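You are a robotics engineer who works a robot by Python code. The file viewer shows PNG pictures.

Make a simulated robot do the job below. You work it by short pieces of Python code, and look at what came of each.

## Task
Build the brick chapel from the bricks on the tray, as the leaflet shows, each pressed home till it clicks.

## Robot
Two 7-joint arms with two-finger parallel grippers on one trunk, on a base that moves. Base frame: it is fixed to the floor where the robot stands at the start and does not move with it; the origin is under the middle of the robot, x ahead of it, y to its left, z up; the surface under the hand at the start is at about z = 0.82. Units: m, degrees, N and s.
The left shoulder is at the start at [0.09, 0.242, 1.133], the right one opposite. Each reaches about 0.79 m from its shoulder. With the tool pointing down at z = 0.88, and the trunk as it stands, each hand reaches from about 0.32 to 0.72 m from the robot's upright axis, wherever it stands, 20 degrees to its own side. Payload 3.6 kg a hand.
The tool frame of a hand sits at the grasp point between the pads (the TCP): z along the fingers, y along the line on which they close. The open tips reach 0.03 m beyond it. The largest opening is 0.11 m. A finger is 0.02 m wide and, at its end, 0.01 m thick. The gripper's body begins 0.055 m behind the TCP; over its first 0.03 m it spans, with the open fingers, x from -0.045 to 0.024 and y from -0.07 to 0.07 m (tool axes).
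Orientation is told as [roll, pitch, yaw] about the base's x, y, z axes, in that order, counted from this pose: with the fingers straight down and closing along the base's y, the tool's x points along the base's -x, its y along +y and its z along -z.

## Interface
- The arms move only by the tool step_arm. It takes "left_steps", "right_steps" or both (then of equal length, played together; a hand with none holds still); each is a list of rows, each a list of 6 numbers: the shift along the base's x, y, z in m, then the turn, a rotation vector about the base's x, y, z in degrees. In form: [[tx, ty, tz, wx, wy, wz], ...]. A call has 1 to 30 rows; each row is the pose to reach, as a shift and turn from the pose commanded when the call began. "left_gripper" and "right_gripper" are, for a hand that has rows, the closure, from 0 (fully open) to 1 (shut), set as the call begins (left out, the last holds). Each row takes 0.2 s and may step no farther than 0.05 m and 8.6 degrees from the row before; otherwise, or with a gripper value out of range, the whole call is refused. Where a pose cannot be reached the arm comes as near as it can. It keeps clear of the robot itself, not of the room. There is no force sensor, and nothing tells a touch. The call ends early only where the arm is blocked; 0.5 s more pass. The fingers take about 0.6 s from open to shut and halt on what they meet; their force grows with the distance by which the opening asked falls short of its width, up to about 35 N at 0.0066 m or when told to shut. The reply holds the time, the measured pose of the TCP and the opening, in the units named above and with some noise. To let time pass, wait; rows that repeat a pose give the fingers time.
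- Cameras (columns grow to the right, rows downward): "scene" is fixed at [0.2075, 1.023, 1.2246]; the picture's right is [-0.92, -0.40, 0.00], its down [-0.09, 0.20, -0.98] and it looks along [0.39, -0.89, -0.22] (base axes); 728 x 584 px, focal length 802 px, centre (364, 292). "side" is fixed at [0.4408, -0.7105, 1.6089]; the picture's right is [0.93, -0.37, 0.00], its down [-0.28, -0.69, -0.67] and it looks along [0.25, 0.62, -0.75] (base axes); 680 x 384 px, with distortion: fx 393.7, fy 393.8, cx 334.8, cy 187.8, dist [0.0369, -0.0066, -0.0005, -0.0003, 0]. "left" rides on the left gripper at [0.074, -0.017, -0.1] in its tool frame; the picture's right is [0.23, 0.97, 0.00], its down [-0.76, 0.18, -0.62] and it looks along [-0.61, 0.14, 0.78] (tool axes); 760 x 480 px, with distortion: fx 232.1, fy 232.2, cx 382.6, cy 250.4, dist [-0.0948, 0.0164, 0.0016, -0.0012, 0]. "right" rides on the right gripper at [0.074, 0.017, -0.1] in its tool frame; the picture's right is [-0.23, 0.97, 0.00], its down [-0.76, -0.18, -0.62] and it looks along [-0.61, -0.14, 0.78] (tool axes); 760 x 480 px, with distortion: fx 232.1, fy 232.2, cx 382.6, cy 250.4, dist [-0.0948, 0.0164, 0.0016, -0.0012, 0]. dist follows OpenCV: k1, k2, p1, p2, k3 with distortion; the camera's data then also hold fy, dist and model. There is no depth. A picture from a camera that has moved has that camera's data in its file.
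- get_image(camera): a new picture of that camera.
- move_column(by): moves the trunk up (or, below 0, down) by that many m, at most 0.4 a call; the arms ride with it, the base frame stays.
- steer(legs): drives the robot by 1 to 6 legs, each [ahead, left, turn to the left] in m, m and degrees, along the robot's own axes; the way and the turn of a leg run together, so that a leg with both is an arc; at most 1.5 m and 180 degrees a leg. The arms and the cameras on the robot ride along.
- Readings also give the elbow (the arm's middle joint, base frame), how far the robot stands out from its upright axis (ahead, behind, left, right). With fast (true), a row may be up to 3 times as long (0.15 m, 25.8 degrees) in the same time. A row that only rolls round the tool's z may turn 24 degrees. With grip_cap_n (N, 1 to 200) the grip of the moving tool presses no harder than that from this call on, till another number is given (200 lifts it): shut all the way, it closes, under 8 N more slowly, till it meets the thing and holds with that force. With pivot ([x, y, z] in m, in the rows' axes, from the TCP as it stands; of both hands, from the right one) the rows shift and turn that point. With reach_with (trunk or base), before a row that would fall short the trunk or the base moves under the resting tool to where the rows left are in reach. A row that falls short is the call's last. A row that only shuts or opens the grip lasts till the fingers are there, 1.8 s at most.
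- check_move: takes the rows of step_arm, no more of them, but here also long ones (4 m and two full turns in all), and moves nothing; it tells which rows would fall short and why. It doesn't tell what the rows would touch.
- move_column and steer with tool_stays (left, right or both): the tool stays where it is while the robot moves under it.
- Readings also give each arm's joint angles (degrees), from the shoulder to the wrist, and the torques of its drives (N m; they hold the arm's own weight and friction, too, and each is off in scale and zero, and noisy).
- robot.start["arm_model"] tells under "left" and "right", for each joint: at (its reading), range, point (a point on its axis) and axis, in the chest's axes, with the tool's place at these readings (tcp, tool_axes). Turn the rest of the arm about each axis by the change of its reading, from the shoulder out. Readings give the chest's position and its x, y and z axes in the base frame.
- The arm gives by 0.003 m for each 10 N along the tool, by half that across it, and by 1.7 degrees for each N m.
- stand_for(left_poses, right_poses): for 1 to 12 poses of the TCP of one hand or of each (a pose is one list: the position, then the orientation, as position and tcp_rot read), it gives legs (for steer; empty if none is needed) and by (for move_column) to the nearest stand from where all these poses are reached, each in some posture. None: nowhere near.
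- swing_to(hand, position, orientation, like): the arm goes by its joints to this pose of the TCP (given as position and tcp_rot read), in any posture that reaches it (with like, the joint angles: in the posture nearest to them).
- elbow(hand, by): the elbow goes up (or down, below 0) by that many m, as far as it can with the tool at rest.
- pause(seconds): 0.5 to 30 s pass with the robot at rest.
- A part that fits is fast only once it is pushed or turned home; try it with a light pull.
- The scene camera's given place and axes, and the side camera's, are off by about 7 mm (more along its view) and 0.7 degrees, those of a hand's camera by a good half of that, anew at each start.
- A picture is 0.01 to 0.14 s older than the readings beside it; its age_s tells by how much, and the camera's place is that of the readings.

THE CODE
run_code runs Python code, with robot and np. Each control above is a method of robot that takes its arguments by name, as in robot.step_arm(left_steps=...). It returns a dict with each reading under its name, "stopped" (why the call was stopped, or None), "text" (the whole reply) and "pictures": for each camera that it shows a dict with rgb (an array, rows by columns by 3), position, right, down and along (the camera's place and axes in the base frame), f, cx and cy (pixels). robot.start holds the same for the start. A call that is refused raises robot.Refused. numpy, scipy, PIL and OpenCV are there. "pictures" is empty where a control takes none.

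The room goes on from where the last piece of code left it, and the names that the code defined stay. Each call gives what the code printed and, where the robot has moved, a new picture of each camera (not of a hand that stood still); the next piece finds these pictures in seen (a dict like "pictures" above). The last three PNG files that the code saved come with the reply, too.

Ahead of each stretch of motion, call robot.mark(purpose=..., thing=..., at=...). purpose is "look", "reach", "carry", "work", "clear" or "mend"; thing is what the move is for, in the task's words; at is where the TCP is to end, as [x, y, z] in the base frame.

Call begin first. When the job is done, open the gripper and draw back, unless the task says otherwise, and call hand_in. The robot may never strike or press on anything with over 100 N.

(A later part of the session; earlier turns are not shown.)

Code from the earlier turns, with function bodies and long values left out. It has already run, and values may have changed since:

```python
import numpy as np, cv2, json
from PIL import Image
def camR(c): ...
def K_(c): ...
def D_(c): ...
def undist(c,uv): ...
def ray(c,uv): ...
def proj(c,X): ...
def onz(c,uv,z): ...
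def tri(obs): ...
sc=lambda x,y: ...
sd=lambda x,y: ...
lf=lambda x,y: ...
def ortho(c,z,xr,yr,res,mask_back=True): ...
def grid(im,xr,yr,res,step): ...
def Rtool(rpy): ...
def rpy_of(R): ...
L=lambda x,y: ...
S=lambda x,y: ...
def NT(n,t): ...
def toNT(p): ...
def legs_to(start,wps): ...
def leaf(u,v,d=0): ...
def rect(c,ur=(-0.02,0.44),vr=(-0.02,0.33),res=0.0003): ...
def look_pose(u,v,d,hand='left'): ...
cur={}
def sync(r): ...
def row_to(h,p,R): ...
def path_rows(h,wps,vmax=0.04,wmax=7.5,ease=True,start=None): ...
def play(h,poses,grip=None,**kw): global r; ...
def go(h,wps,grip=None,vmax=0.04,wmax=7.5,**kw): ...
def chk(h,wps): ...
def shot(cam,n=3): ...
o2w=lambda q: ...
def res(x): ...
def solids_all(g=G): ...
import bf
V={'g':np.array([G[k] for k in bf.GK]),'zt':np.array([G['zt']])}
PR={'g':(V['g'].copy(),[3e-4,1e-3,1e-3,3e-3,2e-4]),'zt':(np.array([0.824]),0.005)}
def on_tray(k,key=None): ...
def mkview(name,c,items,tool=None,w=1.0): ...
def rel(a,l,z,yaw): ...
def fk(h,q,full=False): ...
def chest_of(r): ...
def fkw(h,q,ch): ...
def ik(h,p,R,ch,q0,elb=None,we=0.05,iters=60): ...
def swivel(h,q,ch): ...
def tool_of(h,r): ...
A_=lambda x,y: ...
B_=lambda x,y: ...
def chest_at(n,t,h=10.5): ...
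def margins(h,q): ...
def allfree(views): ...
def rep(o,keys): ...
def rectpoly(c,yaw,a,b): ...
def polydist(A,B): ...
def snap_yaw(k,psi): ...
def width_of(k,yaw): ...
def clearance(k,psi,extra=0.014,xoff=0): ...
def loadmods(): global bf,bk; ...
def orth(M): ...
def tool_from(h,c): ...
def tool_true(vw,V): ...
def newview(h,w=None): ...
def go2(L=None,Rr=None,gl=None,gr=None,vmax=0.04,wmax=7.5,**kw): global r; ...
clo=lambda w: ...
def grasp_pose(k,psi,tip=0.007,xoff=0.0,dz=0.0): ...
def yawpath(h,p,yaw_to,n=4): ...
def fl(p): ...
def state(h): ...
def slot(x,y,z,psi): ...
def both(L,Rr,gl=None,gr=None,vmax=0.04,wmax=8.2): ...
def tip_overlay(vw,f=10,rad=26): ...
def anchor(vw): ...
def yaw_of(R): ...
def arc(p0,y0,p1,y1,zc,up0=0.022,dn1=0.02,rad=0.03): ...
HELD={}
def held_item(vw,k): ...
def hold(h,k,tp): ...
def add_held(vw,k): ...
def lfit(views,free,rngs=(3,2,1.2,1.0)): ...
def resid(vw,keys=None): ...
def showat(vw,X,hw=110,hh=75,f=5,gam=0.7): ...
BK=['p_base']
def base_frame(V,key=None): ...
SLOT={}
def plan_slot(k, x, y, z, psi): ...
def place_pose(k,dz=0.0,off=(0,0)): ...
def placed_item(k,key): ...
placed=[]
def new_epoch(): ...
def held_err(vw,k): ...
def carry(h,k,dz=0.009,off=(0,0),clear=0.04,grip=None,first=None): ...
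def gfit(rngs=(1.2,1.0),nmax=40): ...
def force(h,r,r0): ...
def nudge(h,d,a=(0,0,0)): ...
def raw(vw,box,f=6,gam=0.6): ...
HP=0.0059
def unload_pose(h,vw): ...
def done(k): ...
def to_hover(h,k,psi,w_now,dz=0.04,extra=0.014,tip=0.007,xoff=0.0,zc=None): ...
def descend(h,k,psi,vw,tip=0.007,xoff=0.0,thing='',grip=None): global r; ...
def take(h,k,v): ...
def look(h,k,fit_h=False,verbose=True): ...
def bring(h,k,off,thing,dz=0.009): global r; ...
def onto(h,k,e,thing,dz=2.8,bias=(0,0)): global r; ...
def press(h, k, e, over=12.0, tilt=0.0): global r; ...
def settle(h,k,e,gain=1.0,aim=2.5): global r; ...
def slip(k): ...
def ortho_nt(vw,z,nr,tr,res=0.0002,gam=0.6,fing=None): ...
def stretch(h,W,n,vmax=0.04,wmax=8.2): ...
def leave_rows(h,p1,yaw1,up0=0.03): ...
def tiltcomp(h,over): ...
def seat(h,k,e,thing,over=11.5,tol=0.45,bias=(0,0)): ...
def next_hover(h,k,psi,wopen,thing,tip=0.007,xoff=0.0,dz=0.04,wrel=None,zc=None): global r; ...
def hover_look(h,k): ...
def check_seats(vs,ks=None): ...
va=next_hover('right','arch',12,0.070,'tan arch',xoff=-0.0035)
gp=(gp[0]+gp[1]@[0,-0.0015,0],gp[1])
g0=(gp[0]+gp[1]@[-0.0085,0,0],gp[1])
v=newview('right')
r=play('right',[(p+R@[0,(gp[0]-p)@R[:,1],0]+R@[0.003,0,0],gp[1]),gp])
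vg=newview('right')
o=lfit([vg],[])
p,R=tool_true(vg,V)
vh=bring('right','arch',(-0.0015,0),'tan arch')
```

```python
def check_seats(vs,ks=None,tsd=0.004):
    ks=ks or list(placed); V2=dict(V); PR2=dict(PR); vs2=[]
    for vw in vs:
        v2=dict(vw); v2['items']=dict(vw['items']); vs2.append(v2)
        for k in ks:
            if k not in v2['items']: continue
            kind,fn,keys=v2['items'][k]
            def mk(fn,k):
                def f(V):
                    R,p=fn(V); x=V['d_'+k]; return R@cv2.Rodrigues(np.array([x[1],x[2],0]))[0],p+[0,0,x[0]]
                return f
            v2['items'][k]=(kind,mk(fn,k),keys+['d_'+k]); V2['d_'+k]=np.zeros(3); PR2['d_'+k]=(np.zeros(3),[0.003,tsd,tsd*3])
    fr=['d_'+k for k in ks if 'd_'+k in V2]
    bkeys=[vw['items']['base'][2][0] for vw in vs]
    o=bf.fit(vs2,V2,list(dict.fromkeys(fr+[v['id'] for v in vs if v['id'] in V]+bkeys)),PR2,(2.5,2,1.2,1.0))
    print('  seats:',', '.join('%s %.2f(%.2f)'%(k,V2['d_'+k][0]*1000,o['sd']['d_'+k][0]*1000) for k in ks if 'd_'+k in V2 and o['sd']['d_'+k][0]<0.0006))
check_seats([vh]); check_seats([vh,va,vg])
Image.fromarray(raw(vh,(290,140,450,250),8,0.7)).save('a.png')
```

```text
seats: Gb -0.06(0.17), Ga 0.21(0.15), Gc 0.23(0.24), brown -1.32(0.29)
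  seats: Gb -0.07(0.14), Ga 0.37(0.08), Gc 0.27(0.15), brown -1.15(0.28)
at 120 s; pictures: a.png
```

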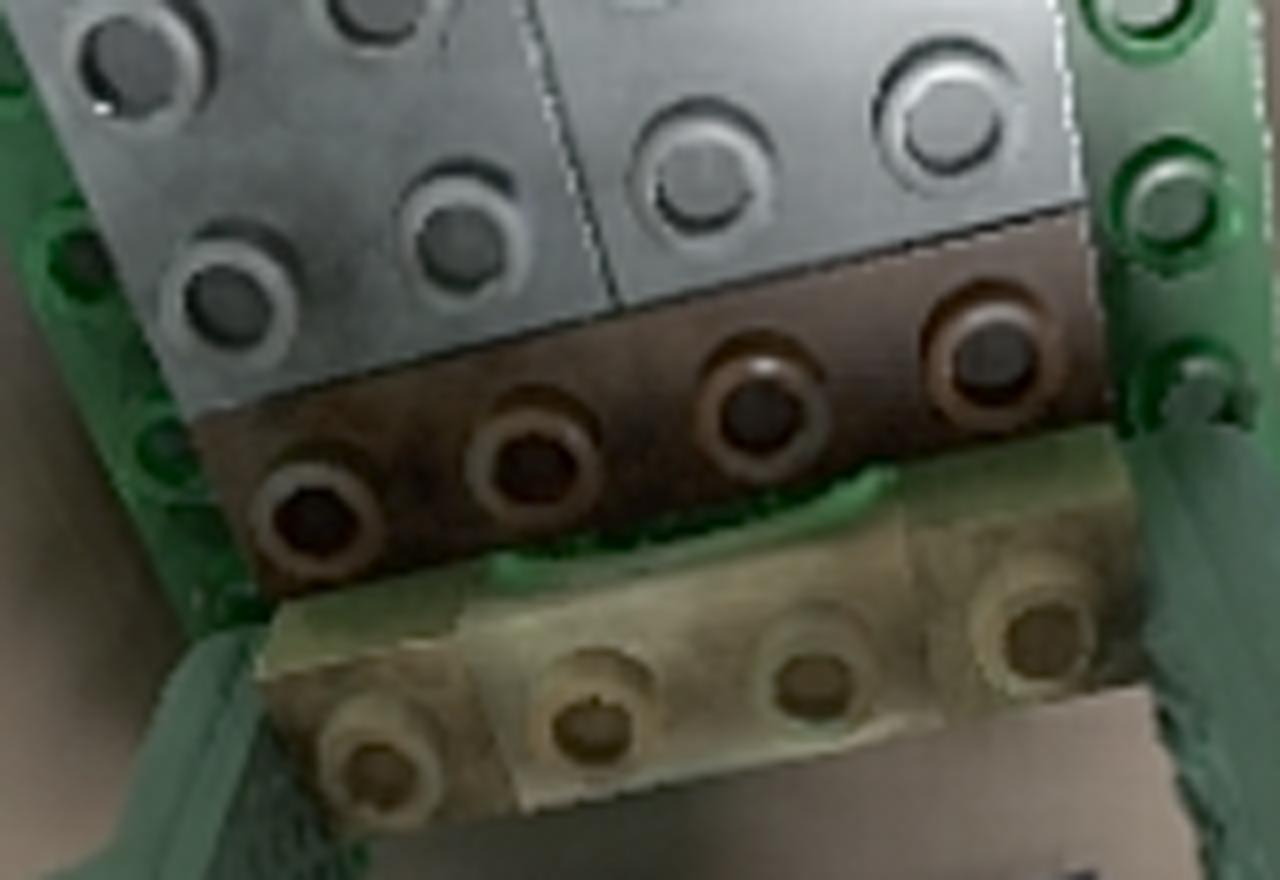

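```python
def onto(h,k,e,thing,dz=2.8,bias=(0,0)):
    global r
    d,a=e; a=np.array([a[0] if abs(a[0])>0.9 else 0,a[1] if abs(a[1])>0.9 else 0,a[2]])
    robot.mark(purpose='work',thing=thing,at=fl(place_pose(k)[0]))
    sw=np.cross(np.radians(-a),[0,0,-V['h_'+k][2]*1000])
    lat=[-d[0]+bias[0]-sw[0],-d[1]+bias[1]-sw[1]]
    rows=[nudge(h,lat+[min(0,6.5-d[2])],-a),nudge(h,lat+[dz-d[2]],-a)]
    r=play(h,rows); return look(h,k)
v,e=seat('right','arch',held_err(vh,'arch'),'tan arch',over=8.5,bias=(-0.1,0))
```

```text
held err [-0.51  0.02  4.68] [-0.3   0.61 -0.13] | true-cmd [-0.69  0.42  1.66] [ 0.31 -0.2  -0.15] | hand [ 4.8 -0.  36.9] [ 0.  -0.4  0. ] | base [  0.6109   0.1237 -79.8819] mad 0.24 open 0.0624
held err [-0.51 -0.    4.72] [-0.21  0.64 -0.12] | true-cmd [-0.55 -0.06  2.22] [ 0.22 -0.23 -0.14] | hand [ 4.8 -0.  36.9] [ 0.  -0.4  0. ] | base [  0.6109   0.1237 -79.8859] mad 0.23 open 0.0624
held err [0.17 0.12 3.04] [0.04 0.79 0.02] | true-cmd [-0.43  0.24  0.55] [-0.04 -0.39 -0.03] | hand [ 4.8 -0.  36.9] [ 0.  -0.4  0. ] | base [  0.6111   0.1237 -79.9217] mad 0.25 open 0.0624
right pos [0.622, 0.064, 0.8667] rot [0.1, -0.1, -79.9] open 0.0624 q [111.2, 10.1, -83.8, 96.5, -128.1, 118.9, -42.9] elbow [0.6296, -0.2204, 1.0232] err mm [-0.  -0.   1.3] t 122.8
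held err [0.22 0.1  0.58] [-0.08  0.75  0.03] | true-cmd [-0.51  0.32  1.38] [ 0.09 -0.35 -0.05] | hand [ 4.8 -0.  36.9] [ 0.  -0.4  0. ] | base [  0.6111   0.1238 -79.9382] mad 0.25 open 0.0624
slip px (0.43, array([0.12, 0.63], dtype=float32)) SEATED
at 123 s; pictures: scene, right, side, b.png
```

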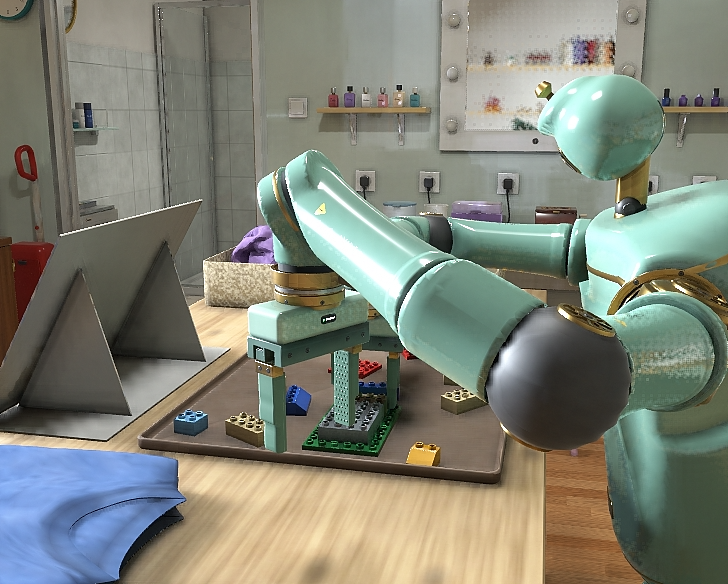

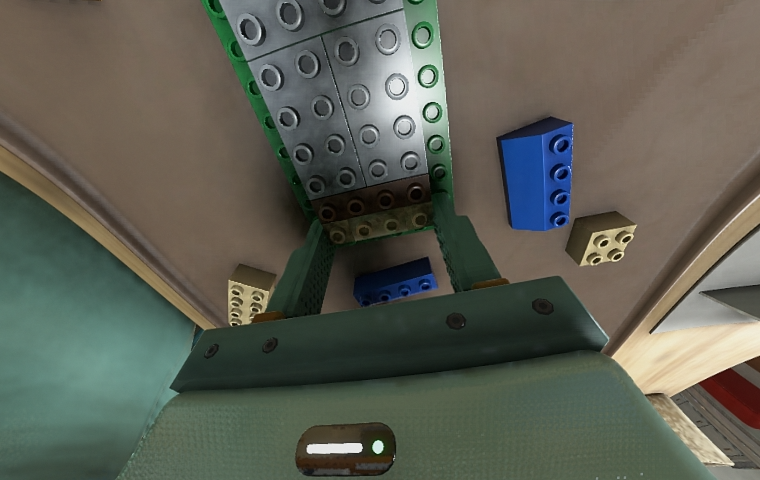

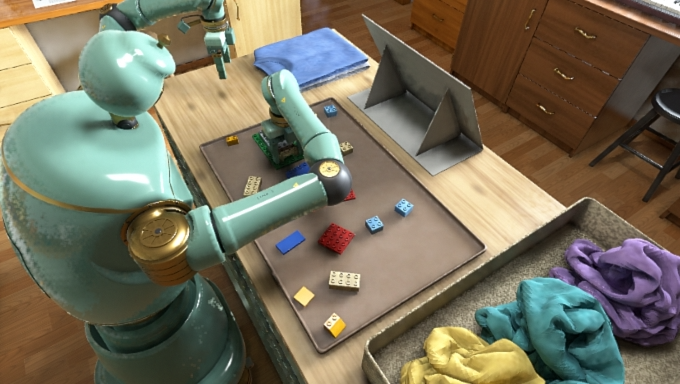

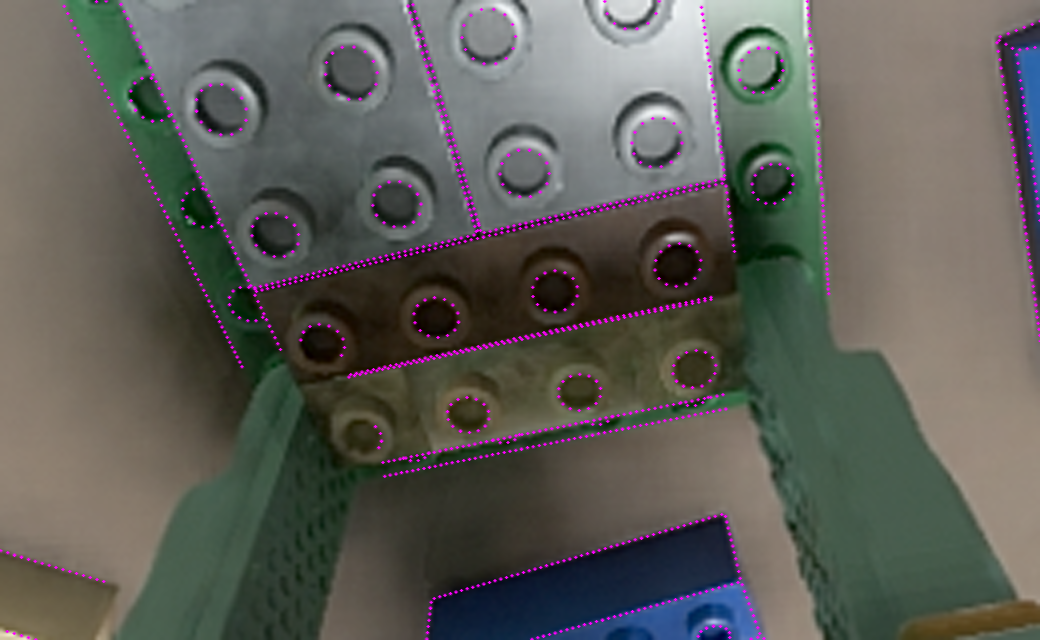

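```python
done('arch')
HP=0.0060; HB=0.0190
for k in placed: SLOT[k]['p'][2]=HP
print(clearance('Bc',-75,0.042))
va=next_hover('right','Bc',-75,0.072,'light-blue 2x2 brick')
vg=descend('right','Bc',-75,va,thing='light-blue 2x2 brick',grip=clo(0.046))
take('right','Bc',vg); plan_slot('Bc',0.016,-0.016,HP+HB,-90)
vh=bring('right','Bc',(0,0),'light-blue 2x2 brick')
```

```text
(np.float64(-76.3), 0.032, [(np.float64(0.0279), 'Bb'), (np.float64(0.1098), 'Bb')])
right pos [0.834, -0.2126, 0.897] rot [-0.1, 0.1, -66.1] open 0.0724 q [121.5, 39.8, -96.6, 71.0, -119.8, 115.2, -110.4] elbow [0.6013, -0.3828, 1.0644] err mm [ 0.8 -0.6 -3.4] t 125.9
hover fit 0.24 {'Bc': (116, 0.19)} moved [0.15 0.15 0.2 ] view [-0.9 -0.6  0.1 -0.8 -1.4  0.9]
at grasp: true-cmd [-0.53  0.91  2.18] [0.39 0.03 0.09] mad 0.24 {'Bc': (135, 0.26)}
right pos [0.6251, 0.1438, 0.8985] rot [-0.1, -0.1, -79.7] open 0.0303 q [115.8, -5.2, -83.2, 75.8, -126.9, 120.9, -49.2] elbow [0.6063, -0.141, 1.046] err mm [1.2 0.4 1.9] t 131.3
held err [-0.62 -1.12 11.  ] [ 0.06 -0.2   0.19] | true-cmd [1.12 0.14 1.78] [-0.1  -0.3   0.17] | hand [-1.5 -0.1 39. ] [-0.   0.5  0.1] | base [  0.6109   0.1237 -80.0463] mad 0.28 open 0.0303
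{'base': (276, 0.25), 'Gb': (49, 0.41), 'Ga': (55, 0.26), 'Gc': (204, 0.2), 'brown': (51, 0.33), 'arch': (48, 0.31), 'Bc': (82, 0.17)}
at 131 s; pictures: scene, right, side, c.png, a.png
```

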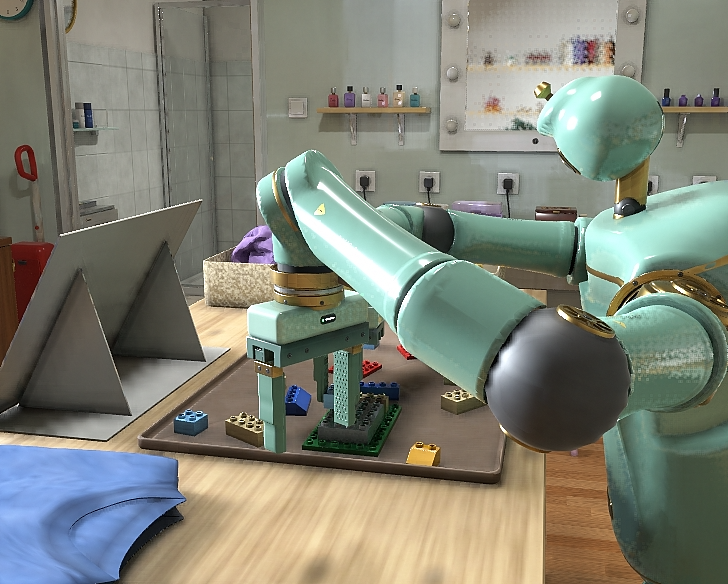

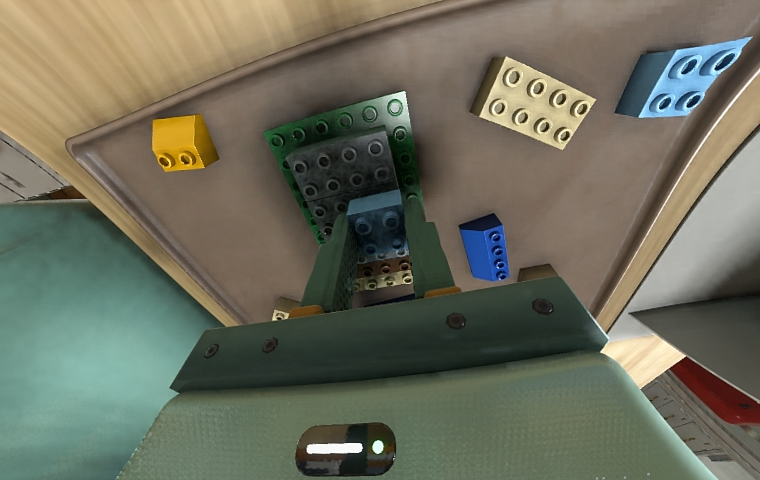

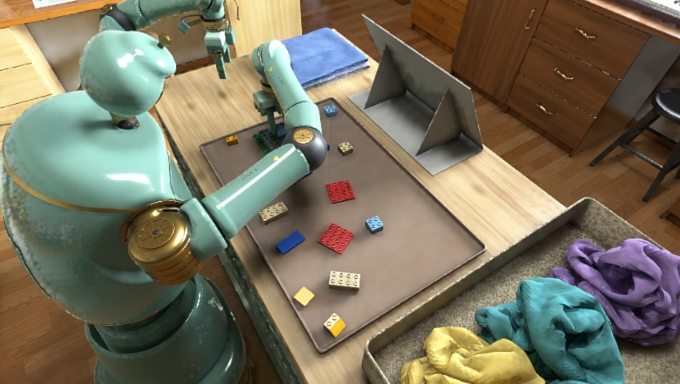

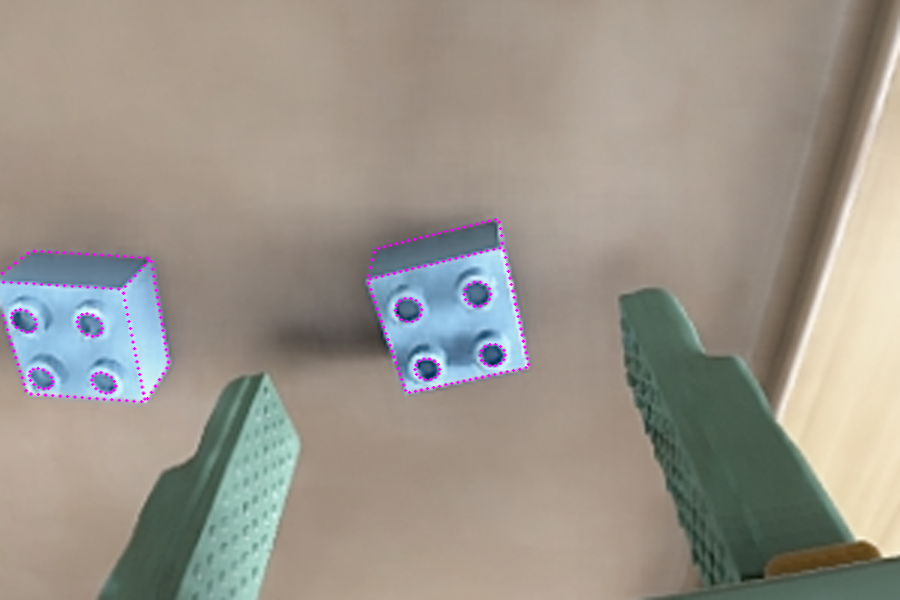

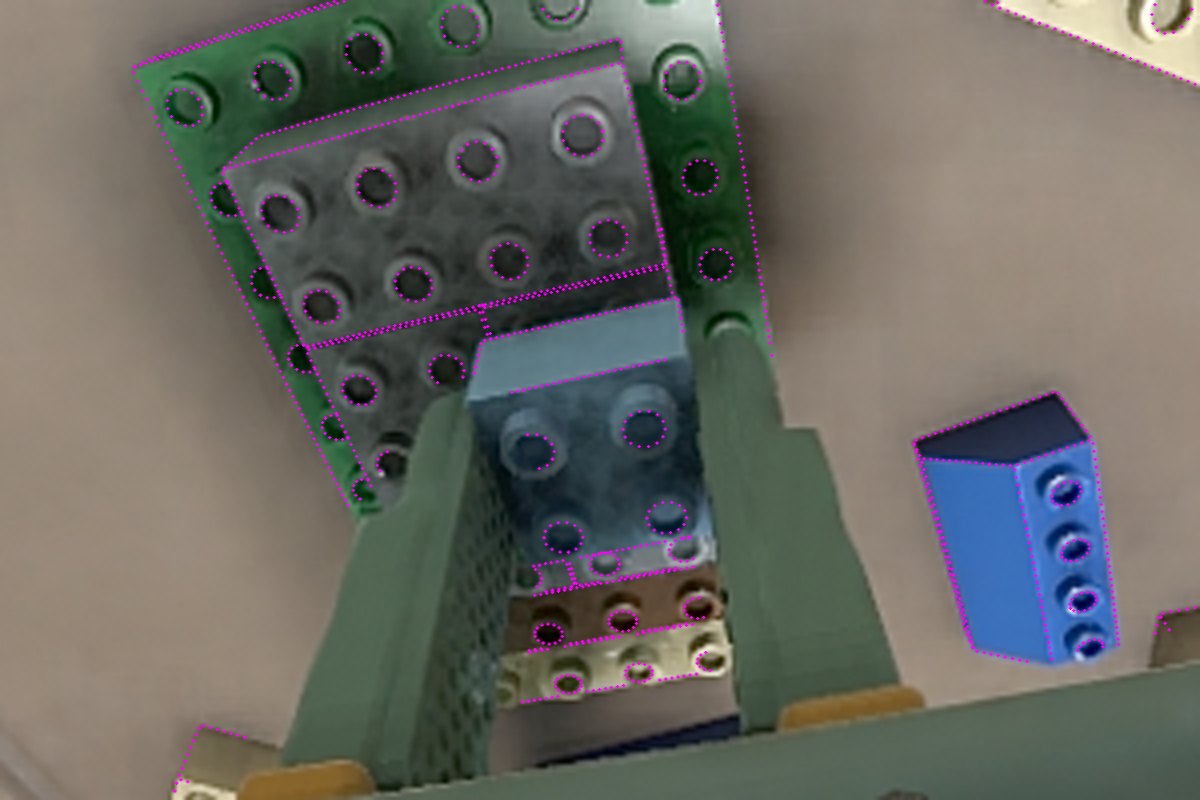

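```python
t=open('bk.py').read()
t=t.replace("""    idx=np.where(ok)[0]; b=blocked(C,X[idx],solids,g); idx=idx[~b]
""","""    idx=np.where(ok)[0]; b=blocked(C,X[idx],solids,g); idx=idx[~b]
    oth=[s_ for s_ in solids if s_[2] is not p and np.linalg.norm(s_[2]-p)<0.13]
    if len(idx) and oth:
        f0=rows[idx,3].astype(int); f1=rows[idx,4].astype(int); n0=sh['N'][f0]@R.T*0.0012; n1=sh['N'][f1]@R.T*0.0012; Xi=X[idx]
        seam=(inside(Xi+n0-n1,oth)|inside(Xi-n0+n1,oth))&~inside(Xi+n0+n1,oth)&(f0>=0)
        idx=idx[~seam]
""")
t+='''
def inside(X,solids):
    out=np.zeros(len(X),bool)
    for sh,R,p in solids: out|=(((X-p)@R)@sh['N'].T<sh['d']).all(1)
    return out
'''
open('bk.py','w').write(t); loadmods()
o=lfit([vh],['h_Bc',BK[0]]); e=held_err(vh,'Bc'); print(e,o['mad'],resid(vh,placed)); check_seats([vh])
v,e=seat('right','Bc',e,'light-blue 2x2 brick',over=9)
```

```text
(array([-0.61, -1.12, 10.97]), array([ 0.05, -0.22,  0.21])) 0.2666249794980428 {'Gb': (15, 0.27), 'Ga': (32, 0.17), 'Gc': (168, 0.24), 'brown': (21, 0.22), 'arch': (34, 0.27)}
  seats: Gb 0.03(0.47), Ga 0.35(0.42), Gc 0.27(0.23), brown 0.27(0.38), arch 0.39(0.24)
held err [-0.6   0.08  2.17] [-0.06 -0.19  0.12] | true-cmd [ 0.71 -0.15  1.11] [ 0.01 -0.31  0.35] | hand [-1.5 -0.1 39. ] [-0.   0.5  0.1] | base [  0.6105   0.124  -80.0033] mad 0.26 open 0.0303
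right pos [0.6239, 0.1427, 0.8871] rot [0.0, -0.2, -79.7] open 0.0303 q [114.7, -4.9, -83.8, 76.9, -127.2, 119.7, -47.9] elbow [0.6055, -0.1452, 1.0419] err mm [ 1.2 -1.1  0.6] t 133.5
held err [-0.37 -0.38  0.01] [-0.03 -0.1   0.31] | true-cmd [ 1.06 -0.67  0.81] [-0.02 -0.4   0.38] | hand [-1.5 -0.1 39. ] [-0.   0.5  0.1] | base [  0.6104   0.1232 -80.1619] mad 0.32 open 0.0303
slip px (0.96, array([ 0.02, -0.04], dtype=float32)) SEATED
at 134 s; pictures: scene, right, side, b.png
```

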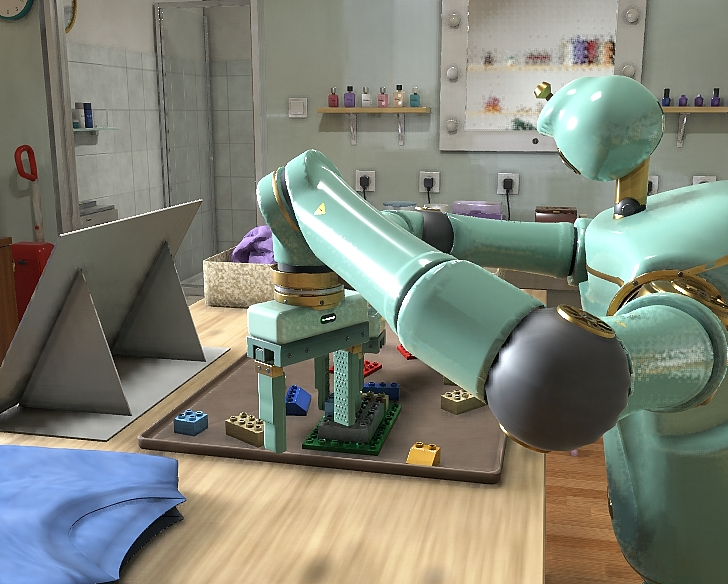

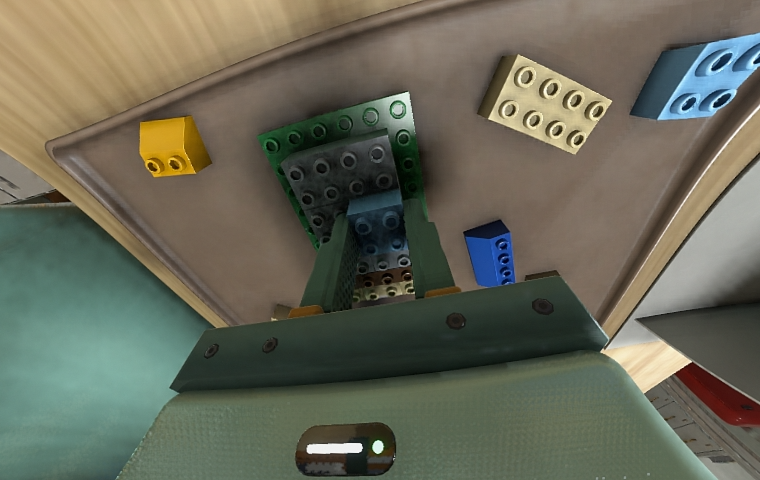

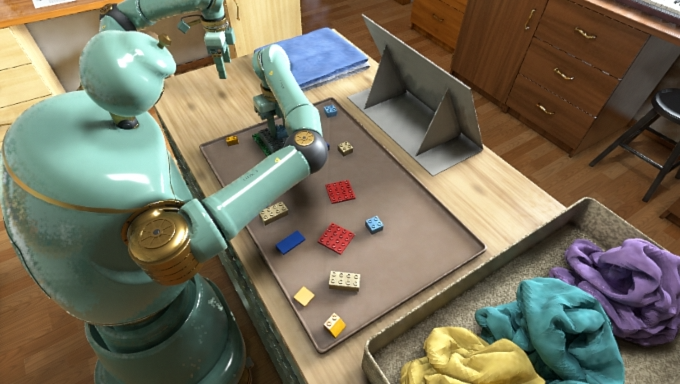

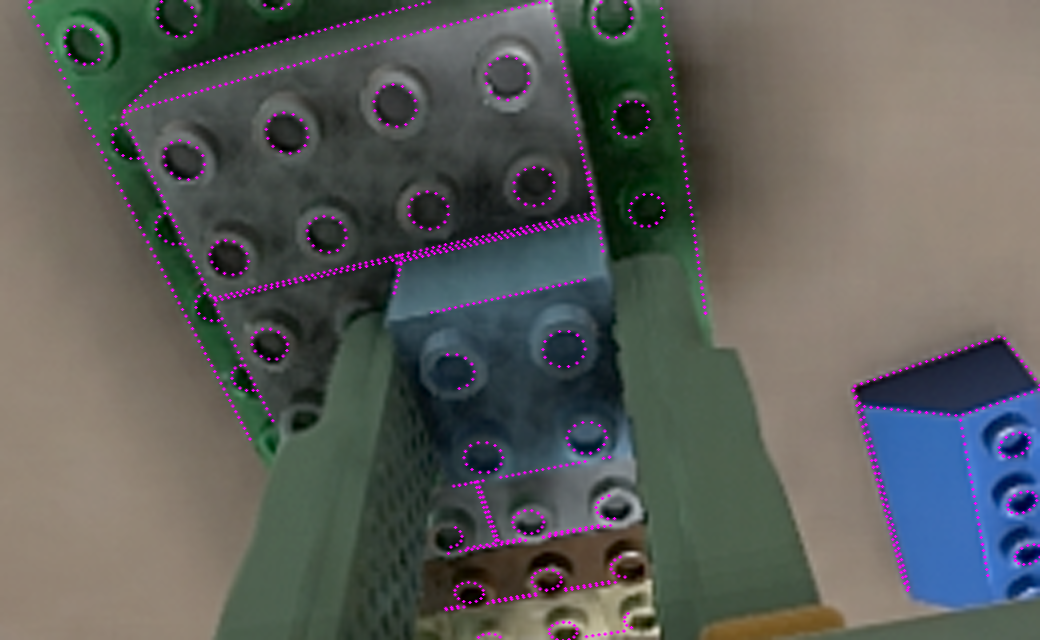

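```python
done('Bc')
va=next_hover('right','Bb',-96,0.046,'light-blue 2x2 brick')
o=gfit(); print(o['n'],o['mad']); rep(o,['g','zt','cam_right'])
vg=descend('right','Bb',-96,va,thing='light-blue 2x2 brick')
take('right','Bb',vg); plan_slot('Bb',0.016,0.016,HP+HB,0)
vh=bring('right','Bb',(0,0.002),'light-blue 2x2 brick'); check_seats([vh])
```

```text
right pos [0.7433, -0.2363, 0.9015] rot [-0.2, -0.3, -84.9] open 0.0465 q [120.4, 55.1, -90.3, 99.1, -124.1, 121.0, -81.4] elbow [0.5584, -0.4555, 1.0496] err mm [ 1.2 -3.5  1.1] t 136.9
hover fit 0.22 {'Bb': (113, 0.16)} moved [ 0.39  0.07 -0.03] view [ 0.1 -1.1  0.2  1.4 -0.1  0.2]
34600 0.2156084334194989
g [15.99 18.85  5.9   6.79  0.53  4.11  2.96] +- [0.01 0.02 0.02 0.03 0.01 0.02 0.01]
zt [823.16] +- [0.27]
cam_right [ 1.58 -4.03  4.65  0.77 -3.23  7.36] +- [0.18 0.21 0.26 0.72 0.51 0.55]
at grasp: true-cmd [-1.74  3.62 -2.34] [-0.14  0.21  0.02] mad 0.38 {'Bb': (133, 0.25)}
right pos [0.5877, 0.1342, 0.8936] rot [0.1, -0.1, 9.7] open 0.0307 q [121.0, -3.1, -89.4, 86.0, -114.7, 110.7, -125.6] elbow [0.6073, -0.1532, 1.0741] err mm [ 1.6 -1.   1.8] t 142.6
held err [-0.59  1.4  10.52] [0.15 0.09 0.22] | true-cmd [ 0.88 -0.28  1.7 ] [-0.09 -0.16 -0.13] | hand [-3.7  0.2 34.8] [-0.   0.3  0. ] | base [  0.6104   0.1234 -80.5476] mad 0.31 open 0.0307
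{'base': (342, 0.37), 'Gb': (8, 0.69), 'Ga': (30, 0.73), 'Gc': (81, 0.39), 'brown': (14, 0.34), 'arch': (49, 0.34), 'Bc': (32, 0.44), 'Bb': (80, 0.09)}
  seats: Gb 0.42(0.38), Ga 0.41(0.24), Gc 0.13(0.41), brown 0.48(0.55), arch 0.35(0.23), Bc 0.66(0.21)
at 143 s; pictures: scene, right, side, c.png, a.png
```

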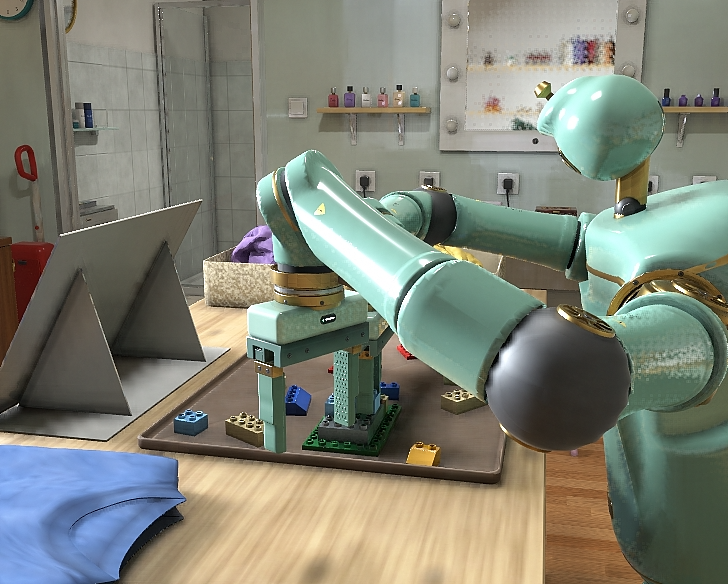

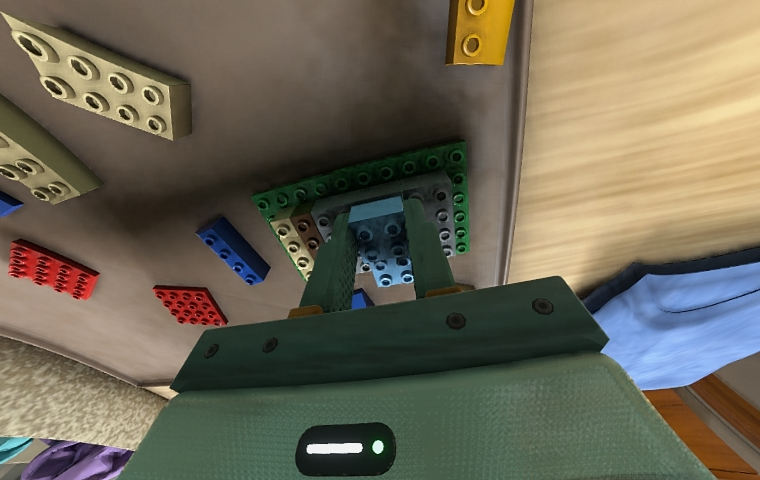

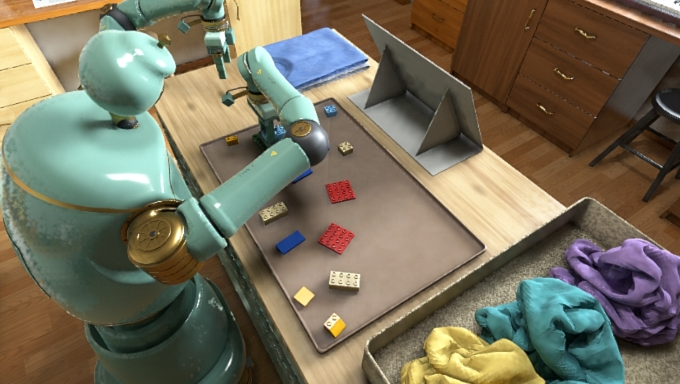

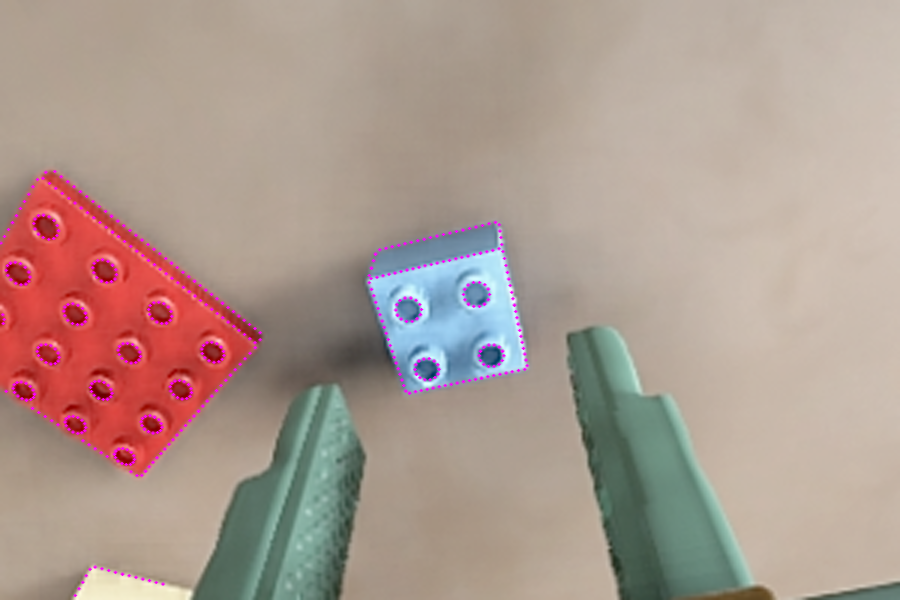

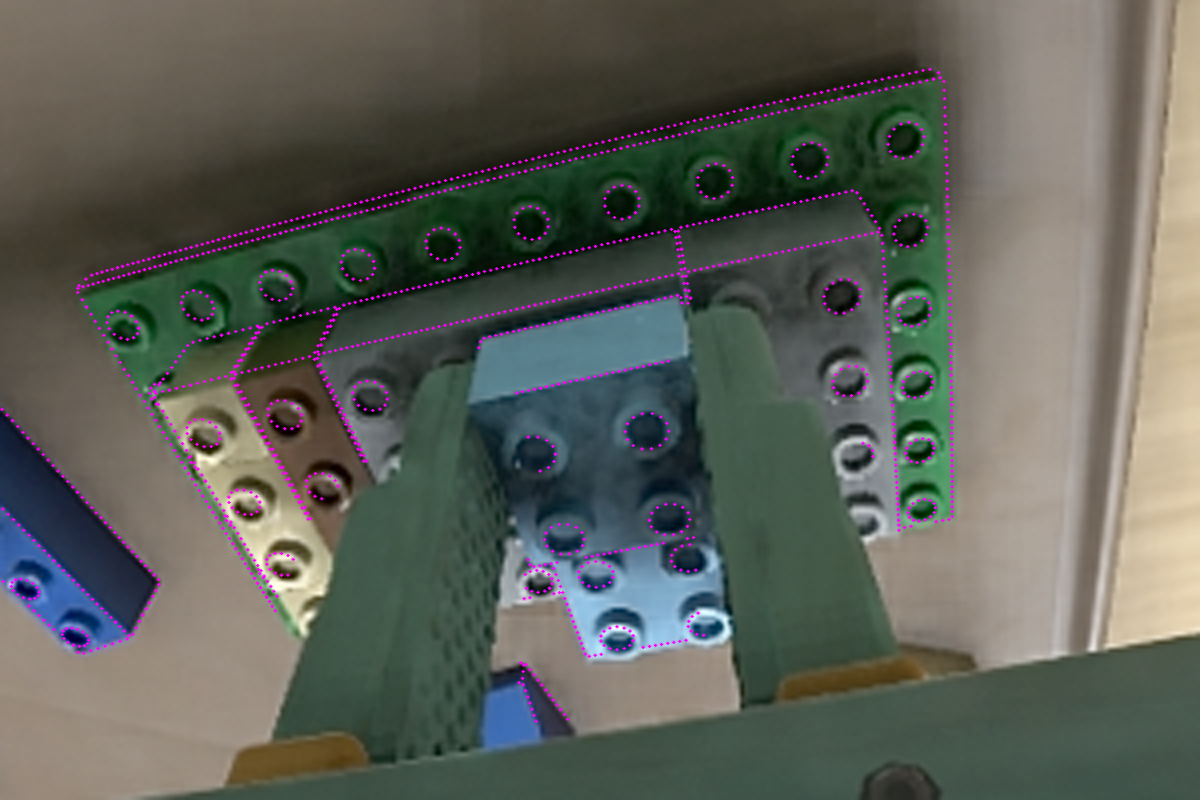

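```python
for i in range(4):
    o=lfit([vh],['h_Bb',BK[0]],(1.3,1.3,1.2)); print(held_err(vh,'Bb'),round(o['mad'],3),V[BK[0]],np.round(V[vh['id']]*1000,1))
print(resid(vh))
Image.fromarray(showat(vh,vh['items']['Bb'][1](V)[1],130,80,6)).save('a.png')
```

```text
(array([-0.35,  2.1 , 10.5 ]), array([ 0.14,  0.13, -0.5 ])) 0.217 [  0.6113   0.1235 -79.8042] [-0.1 -1.  -0.2  1.2 -1.5 -0.8]
(array([-0.35,  2.11, 10.5 ]), array([ 0.14,  0.13, -0.5 ])) 0.216 [  0.6113   0.1235 -79.8053] [-0.1 -1.  -0.2  1.2 -1.5 -0.8]
(array([-0.35,  2.11, 10.5 ]), array([ 0.14,  0.13, -0.5 ])) 0.216 [  0.6113   0.1235 -79.8054] [-0.1 -1.  -0.2  1.2 -1.5 -0.8]
(array([-0.35,  2.11, 10.5 ]), array([ 0.14,  0.13, -0.5 ])) 0.216 [  0.6113   0.1235 -79.8052] [-0.1 -1.  -0.2  1.2 -1.5 -0.8]
{'base': (373, 0.18), 'Tb': (172, 0.12), 'Tc': (43, 0.11), 'Ra': (58, 0.07), 'Rb': (44, 0.13), 'Sa': (10, 0.16), 'Sb': (84, 0.15), 'Ya': (75, 0.1), 'tileB': (5, 0.23), 'Gb': (11, 0.2), 'Ga': (78, 0.12), 'Gc': (83, 0.2), 'brown': (24, 0.24), 'arch': (57, 0.14), 'Bc': (41, 0.35), 'Bb': (80, 0.1)}
at 143 s; pictures: a.png
```

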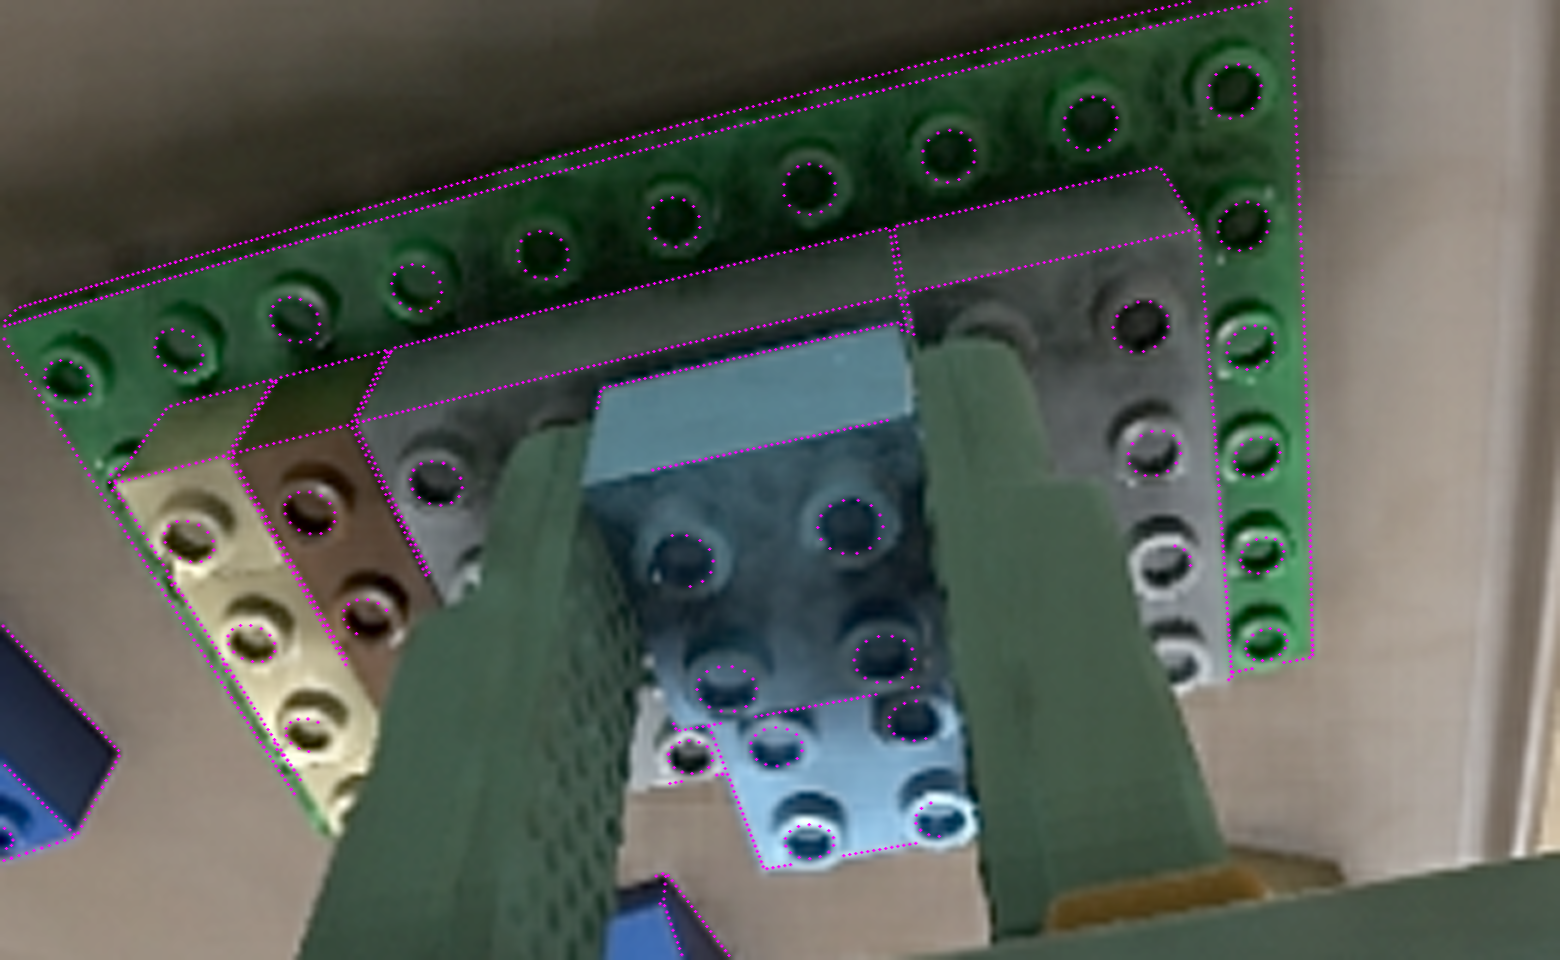

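```python
def score(views): return sum(float((m['w']/(1+(m['r']/0.3)**2)).sum()) for vw in views for m in vw['meas'].values())
def lfit(views,free,rngs=None):
    keys=list(dict.fromkeys(free+[v['id'] for v in views]))
    if rngs: return bf.fit(views,V,keys,PR,rngs)
    V0={k:V[k].copy() for k in keys}; best=None
    for sched in((3.5,2.5,2,1.3,1.3,1.3,1.3,1.0),(2,1.3,1.3,1.3,1.3,1.0)):
        for k in keys: V[k]=V0[k].copy()
        o=bf.fit(views,V,keys,PR,sched); sc_=score(views)
        if best is None or sc_>best[0]: best=(sc_,{k:V[k].copy() for k in keys})
    V.update(best[1]); return bf.fit(views,V,keys,PR,(1.0,))
check_seats([vh])
v,e=seat('right','Bb',held_err(vh,'Bb'),'light-blue 2x2 brick',over=9,bias=(0,0.2))
```

```text
seats: Gb 0.42(0.38), Ga 0.41(0.24), Gc 0.13(0.41), brown 0.48(0.55), arch 0.35(0.23), Bc 0.66(0.21)
held err [0.23 0.6  4.32] [0.03 0.03 0.01] | true-cmd [ 0.35 -0.52  3.17] [-0.   -0.26 -0.11] | hand [-3.7  0.2 34.8] [0.  0.3 0. ] | base [  0.6112   0.1232 -79.7808] mad 0.24 open 0.0307
held err [0.21 0.59 4.36] [0.2  0.11 0.03] | true-cmd [ 0.33 -0.12  1.88] [-0.09 -0.09 -0.11] | hand [-3.7  0.2 34.8] [0.  0.3 0. ] | base [  0.6117   0.1235 -79.8109] mad 0.23 open 0.0307
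held err [0.21 0.59 4.36] [0.18 0.11 0.04] | true-cmd [-0.27  0.03  1.85] [-0.09 -0.11 -0.12] | hand [-3.7  0.2 34.8] [0.  0.3 0. ] | base [  0.6118   0.1235 -79.8293] mad 0.22 open 0.0307
held err [0.19 0.59 4.37] [0.16 0.05 0.07] | true-cmd [-0.69 -0.03  1.87] [-0.02 -0.13 -0.06] | hand [-3.7  0.2 34.8] [0.  0.3 0. ] | base [  0.612    0.1234 -79.8032] mad 0.23 open 0.0307
NOT CENTRED
at 144 s; pictures: scene, right, side
```

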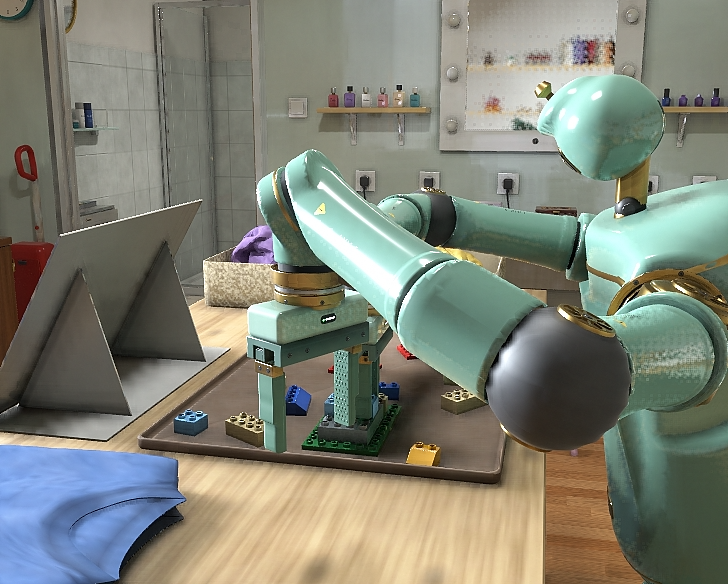

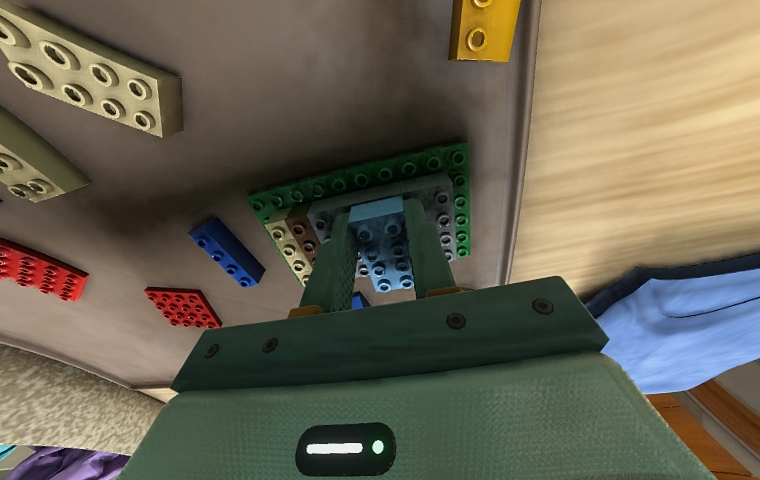

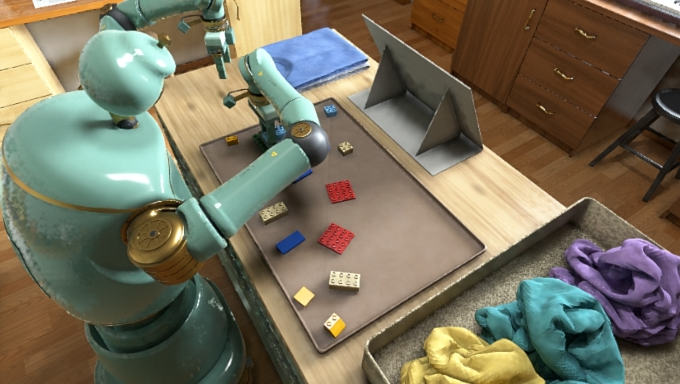

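```python
robot.mark(purpose='mend',thing='light-blue 2x2 brick',at=fl(place_pose('Bb')[0]))
r=play('right',[nudge('right',[0,0,3.0]),nudge('right',[-0.2,-0.6,3.0])]); v,e=look('right','Bb')
```

```text
held err [-0.36 -1.78  7.25] [0.22 0.13 0.01] | true-cmd [ 0.49 -1.19  1.76] [-0.1  -0.08 -0.12] | hand [-3.7  0.2 34.8] [0.  0.3 0. ] | base [  0.6113   0.1222 -79.7973] mad 0.3 open 0.0307
at 145 s; pictures: scene, right, side
```

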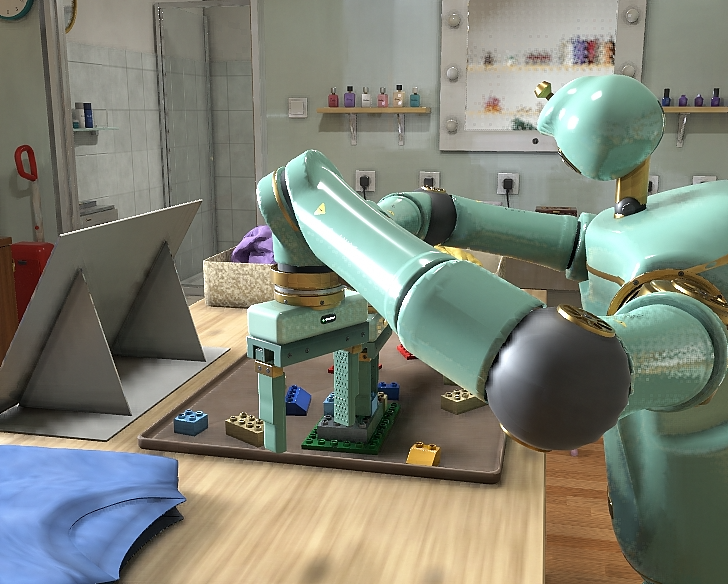

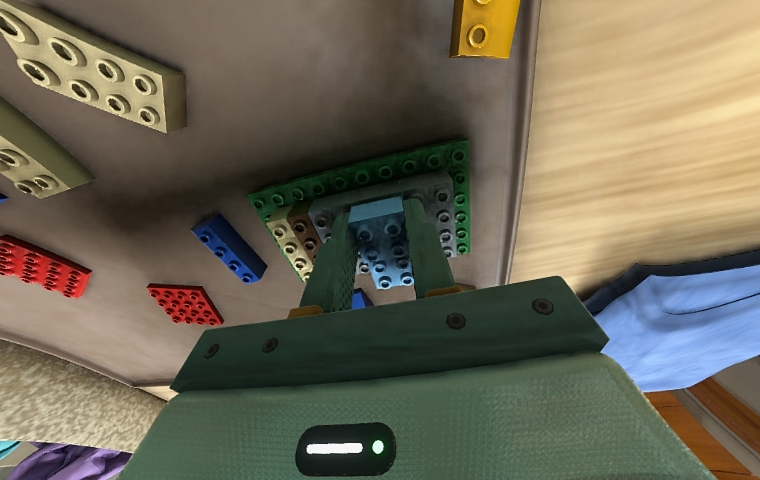

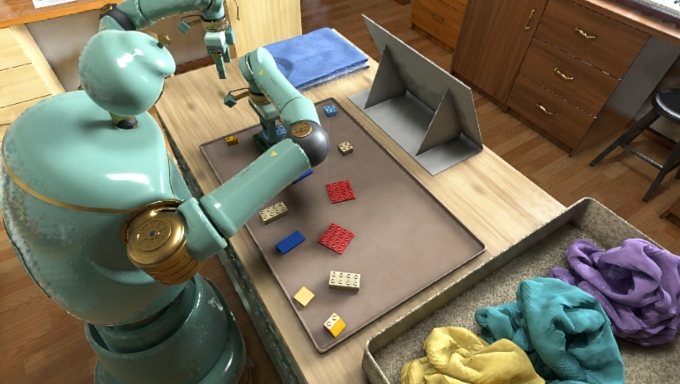

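```python
print(resid(v)); hv=HELD['Bb']['views']
Image.fromarray(np.vstack([showat(hv[-2],hv[-2]['items']['Bb'][1](V)[1],130,70,5),showat(v,v['items']['Bb'][1](V)[1],130,70,5)])).save('a.png')
print(bf.coarse(v,V,['base']+placed,0.004,0.0002))
```

```text
{'base': (330, 0.28), 'Tb': (158, 0.13), 'Tc': (38, 0.1), 'Ra': (61, 0.08), 'Rb': (42, 0.13), 'Sa': (10, 0.08), 'Sb': (85, 0.19), 'Ya': (65, 0.12), 'Gb': (6, 0.33), 'Ga': (22, 0.59), 'Gc': (58, 0.57), 'brown': (17, 0.67), 'arch': (56, 0.59), 'Bc': (31, 0.55)}
(array([0.002 , 0.0002, 0.    ]), 3.129313902101559, 1.779455328212566)
at 145 s; pictures: a.png
```

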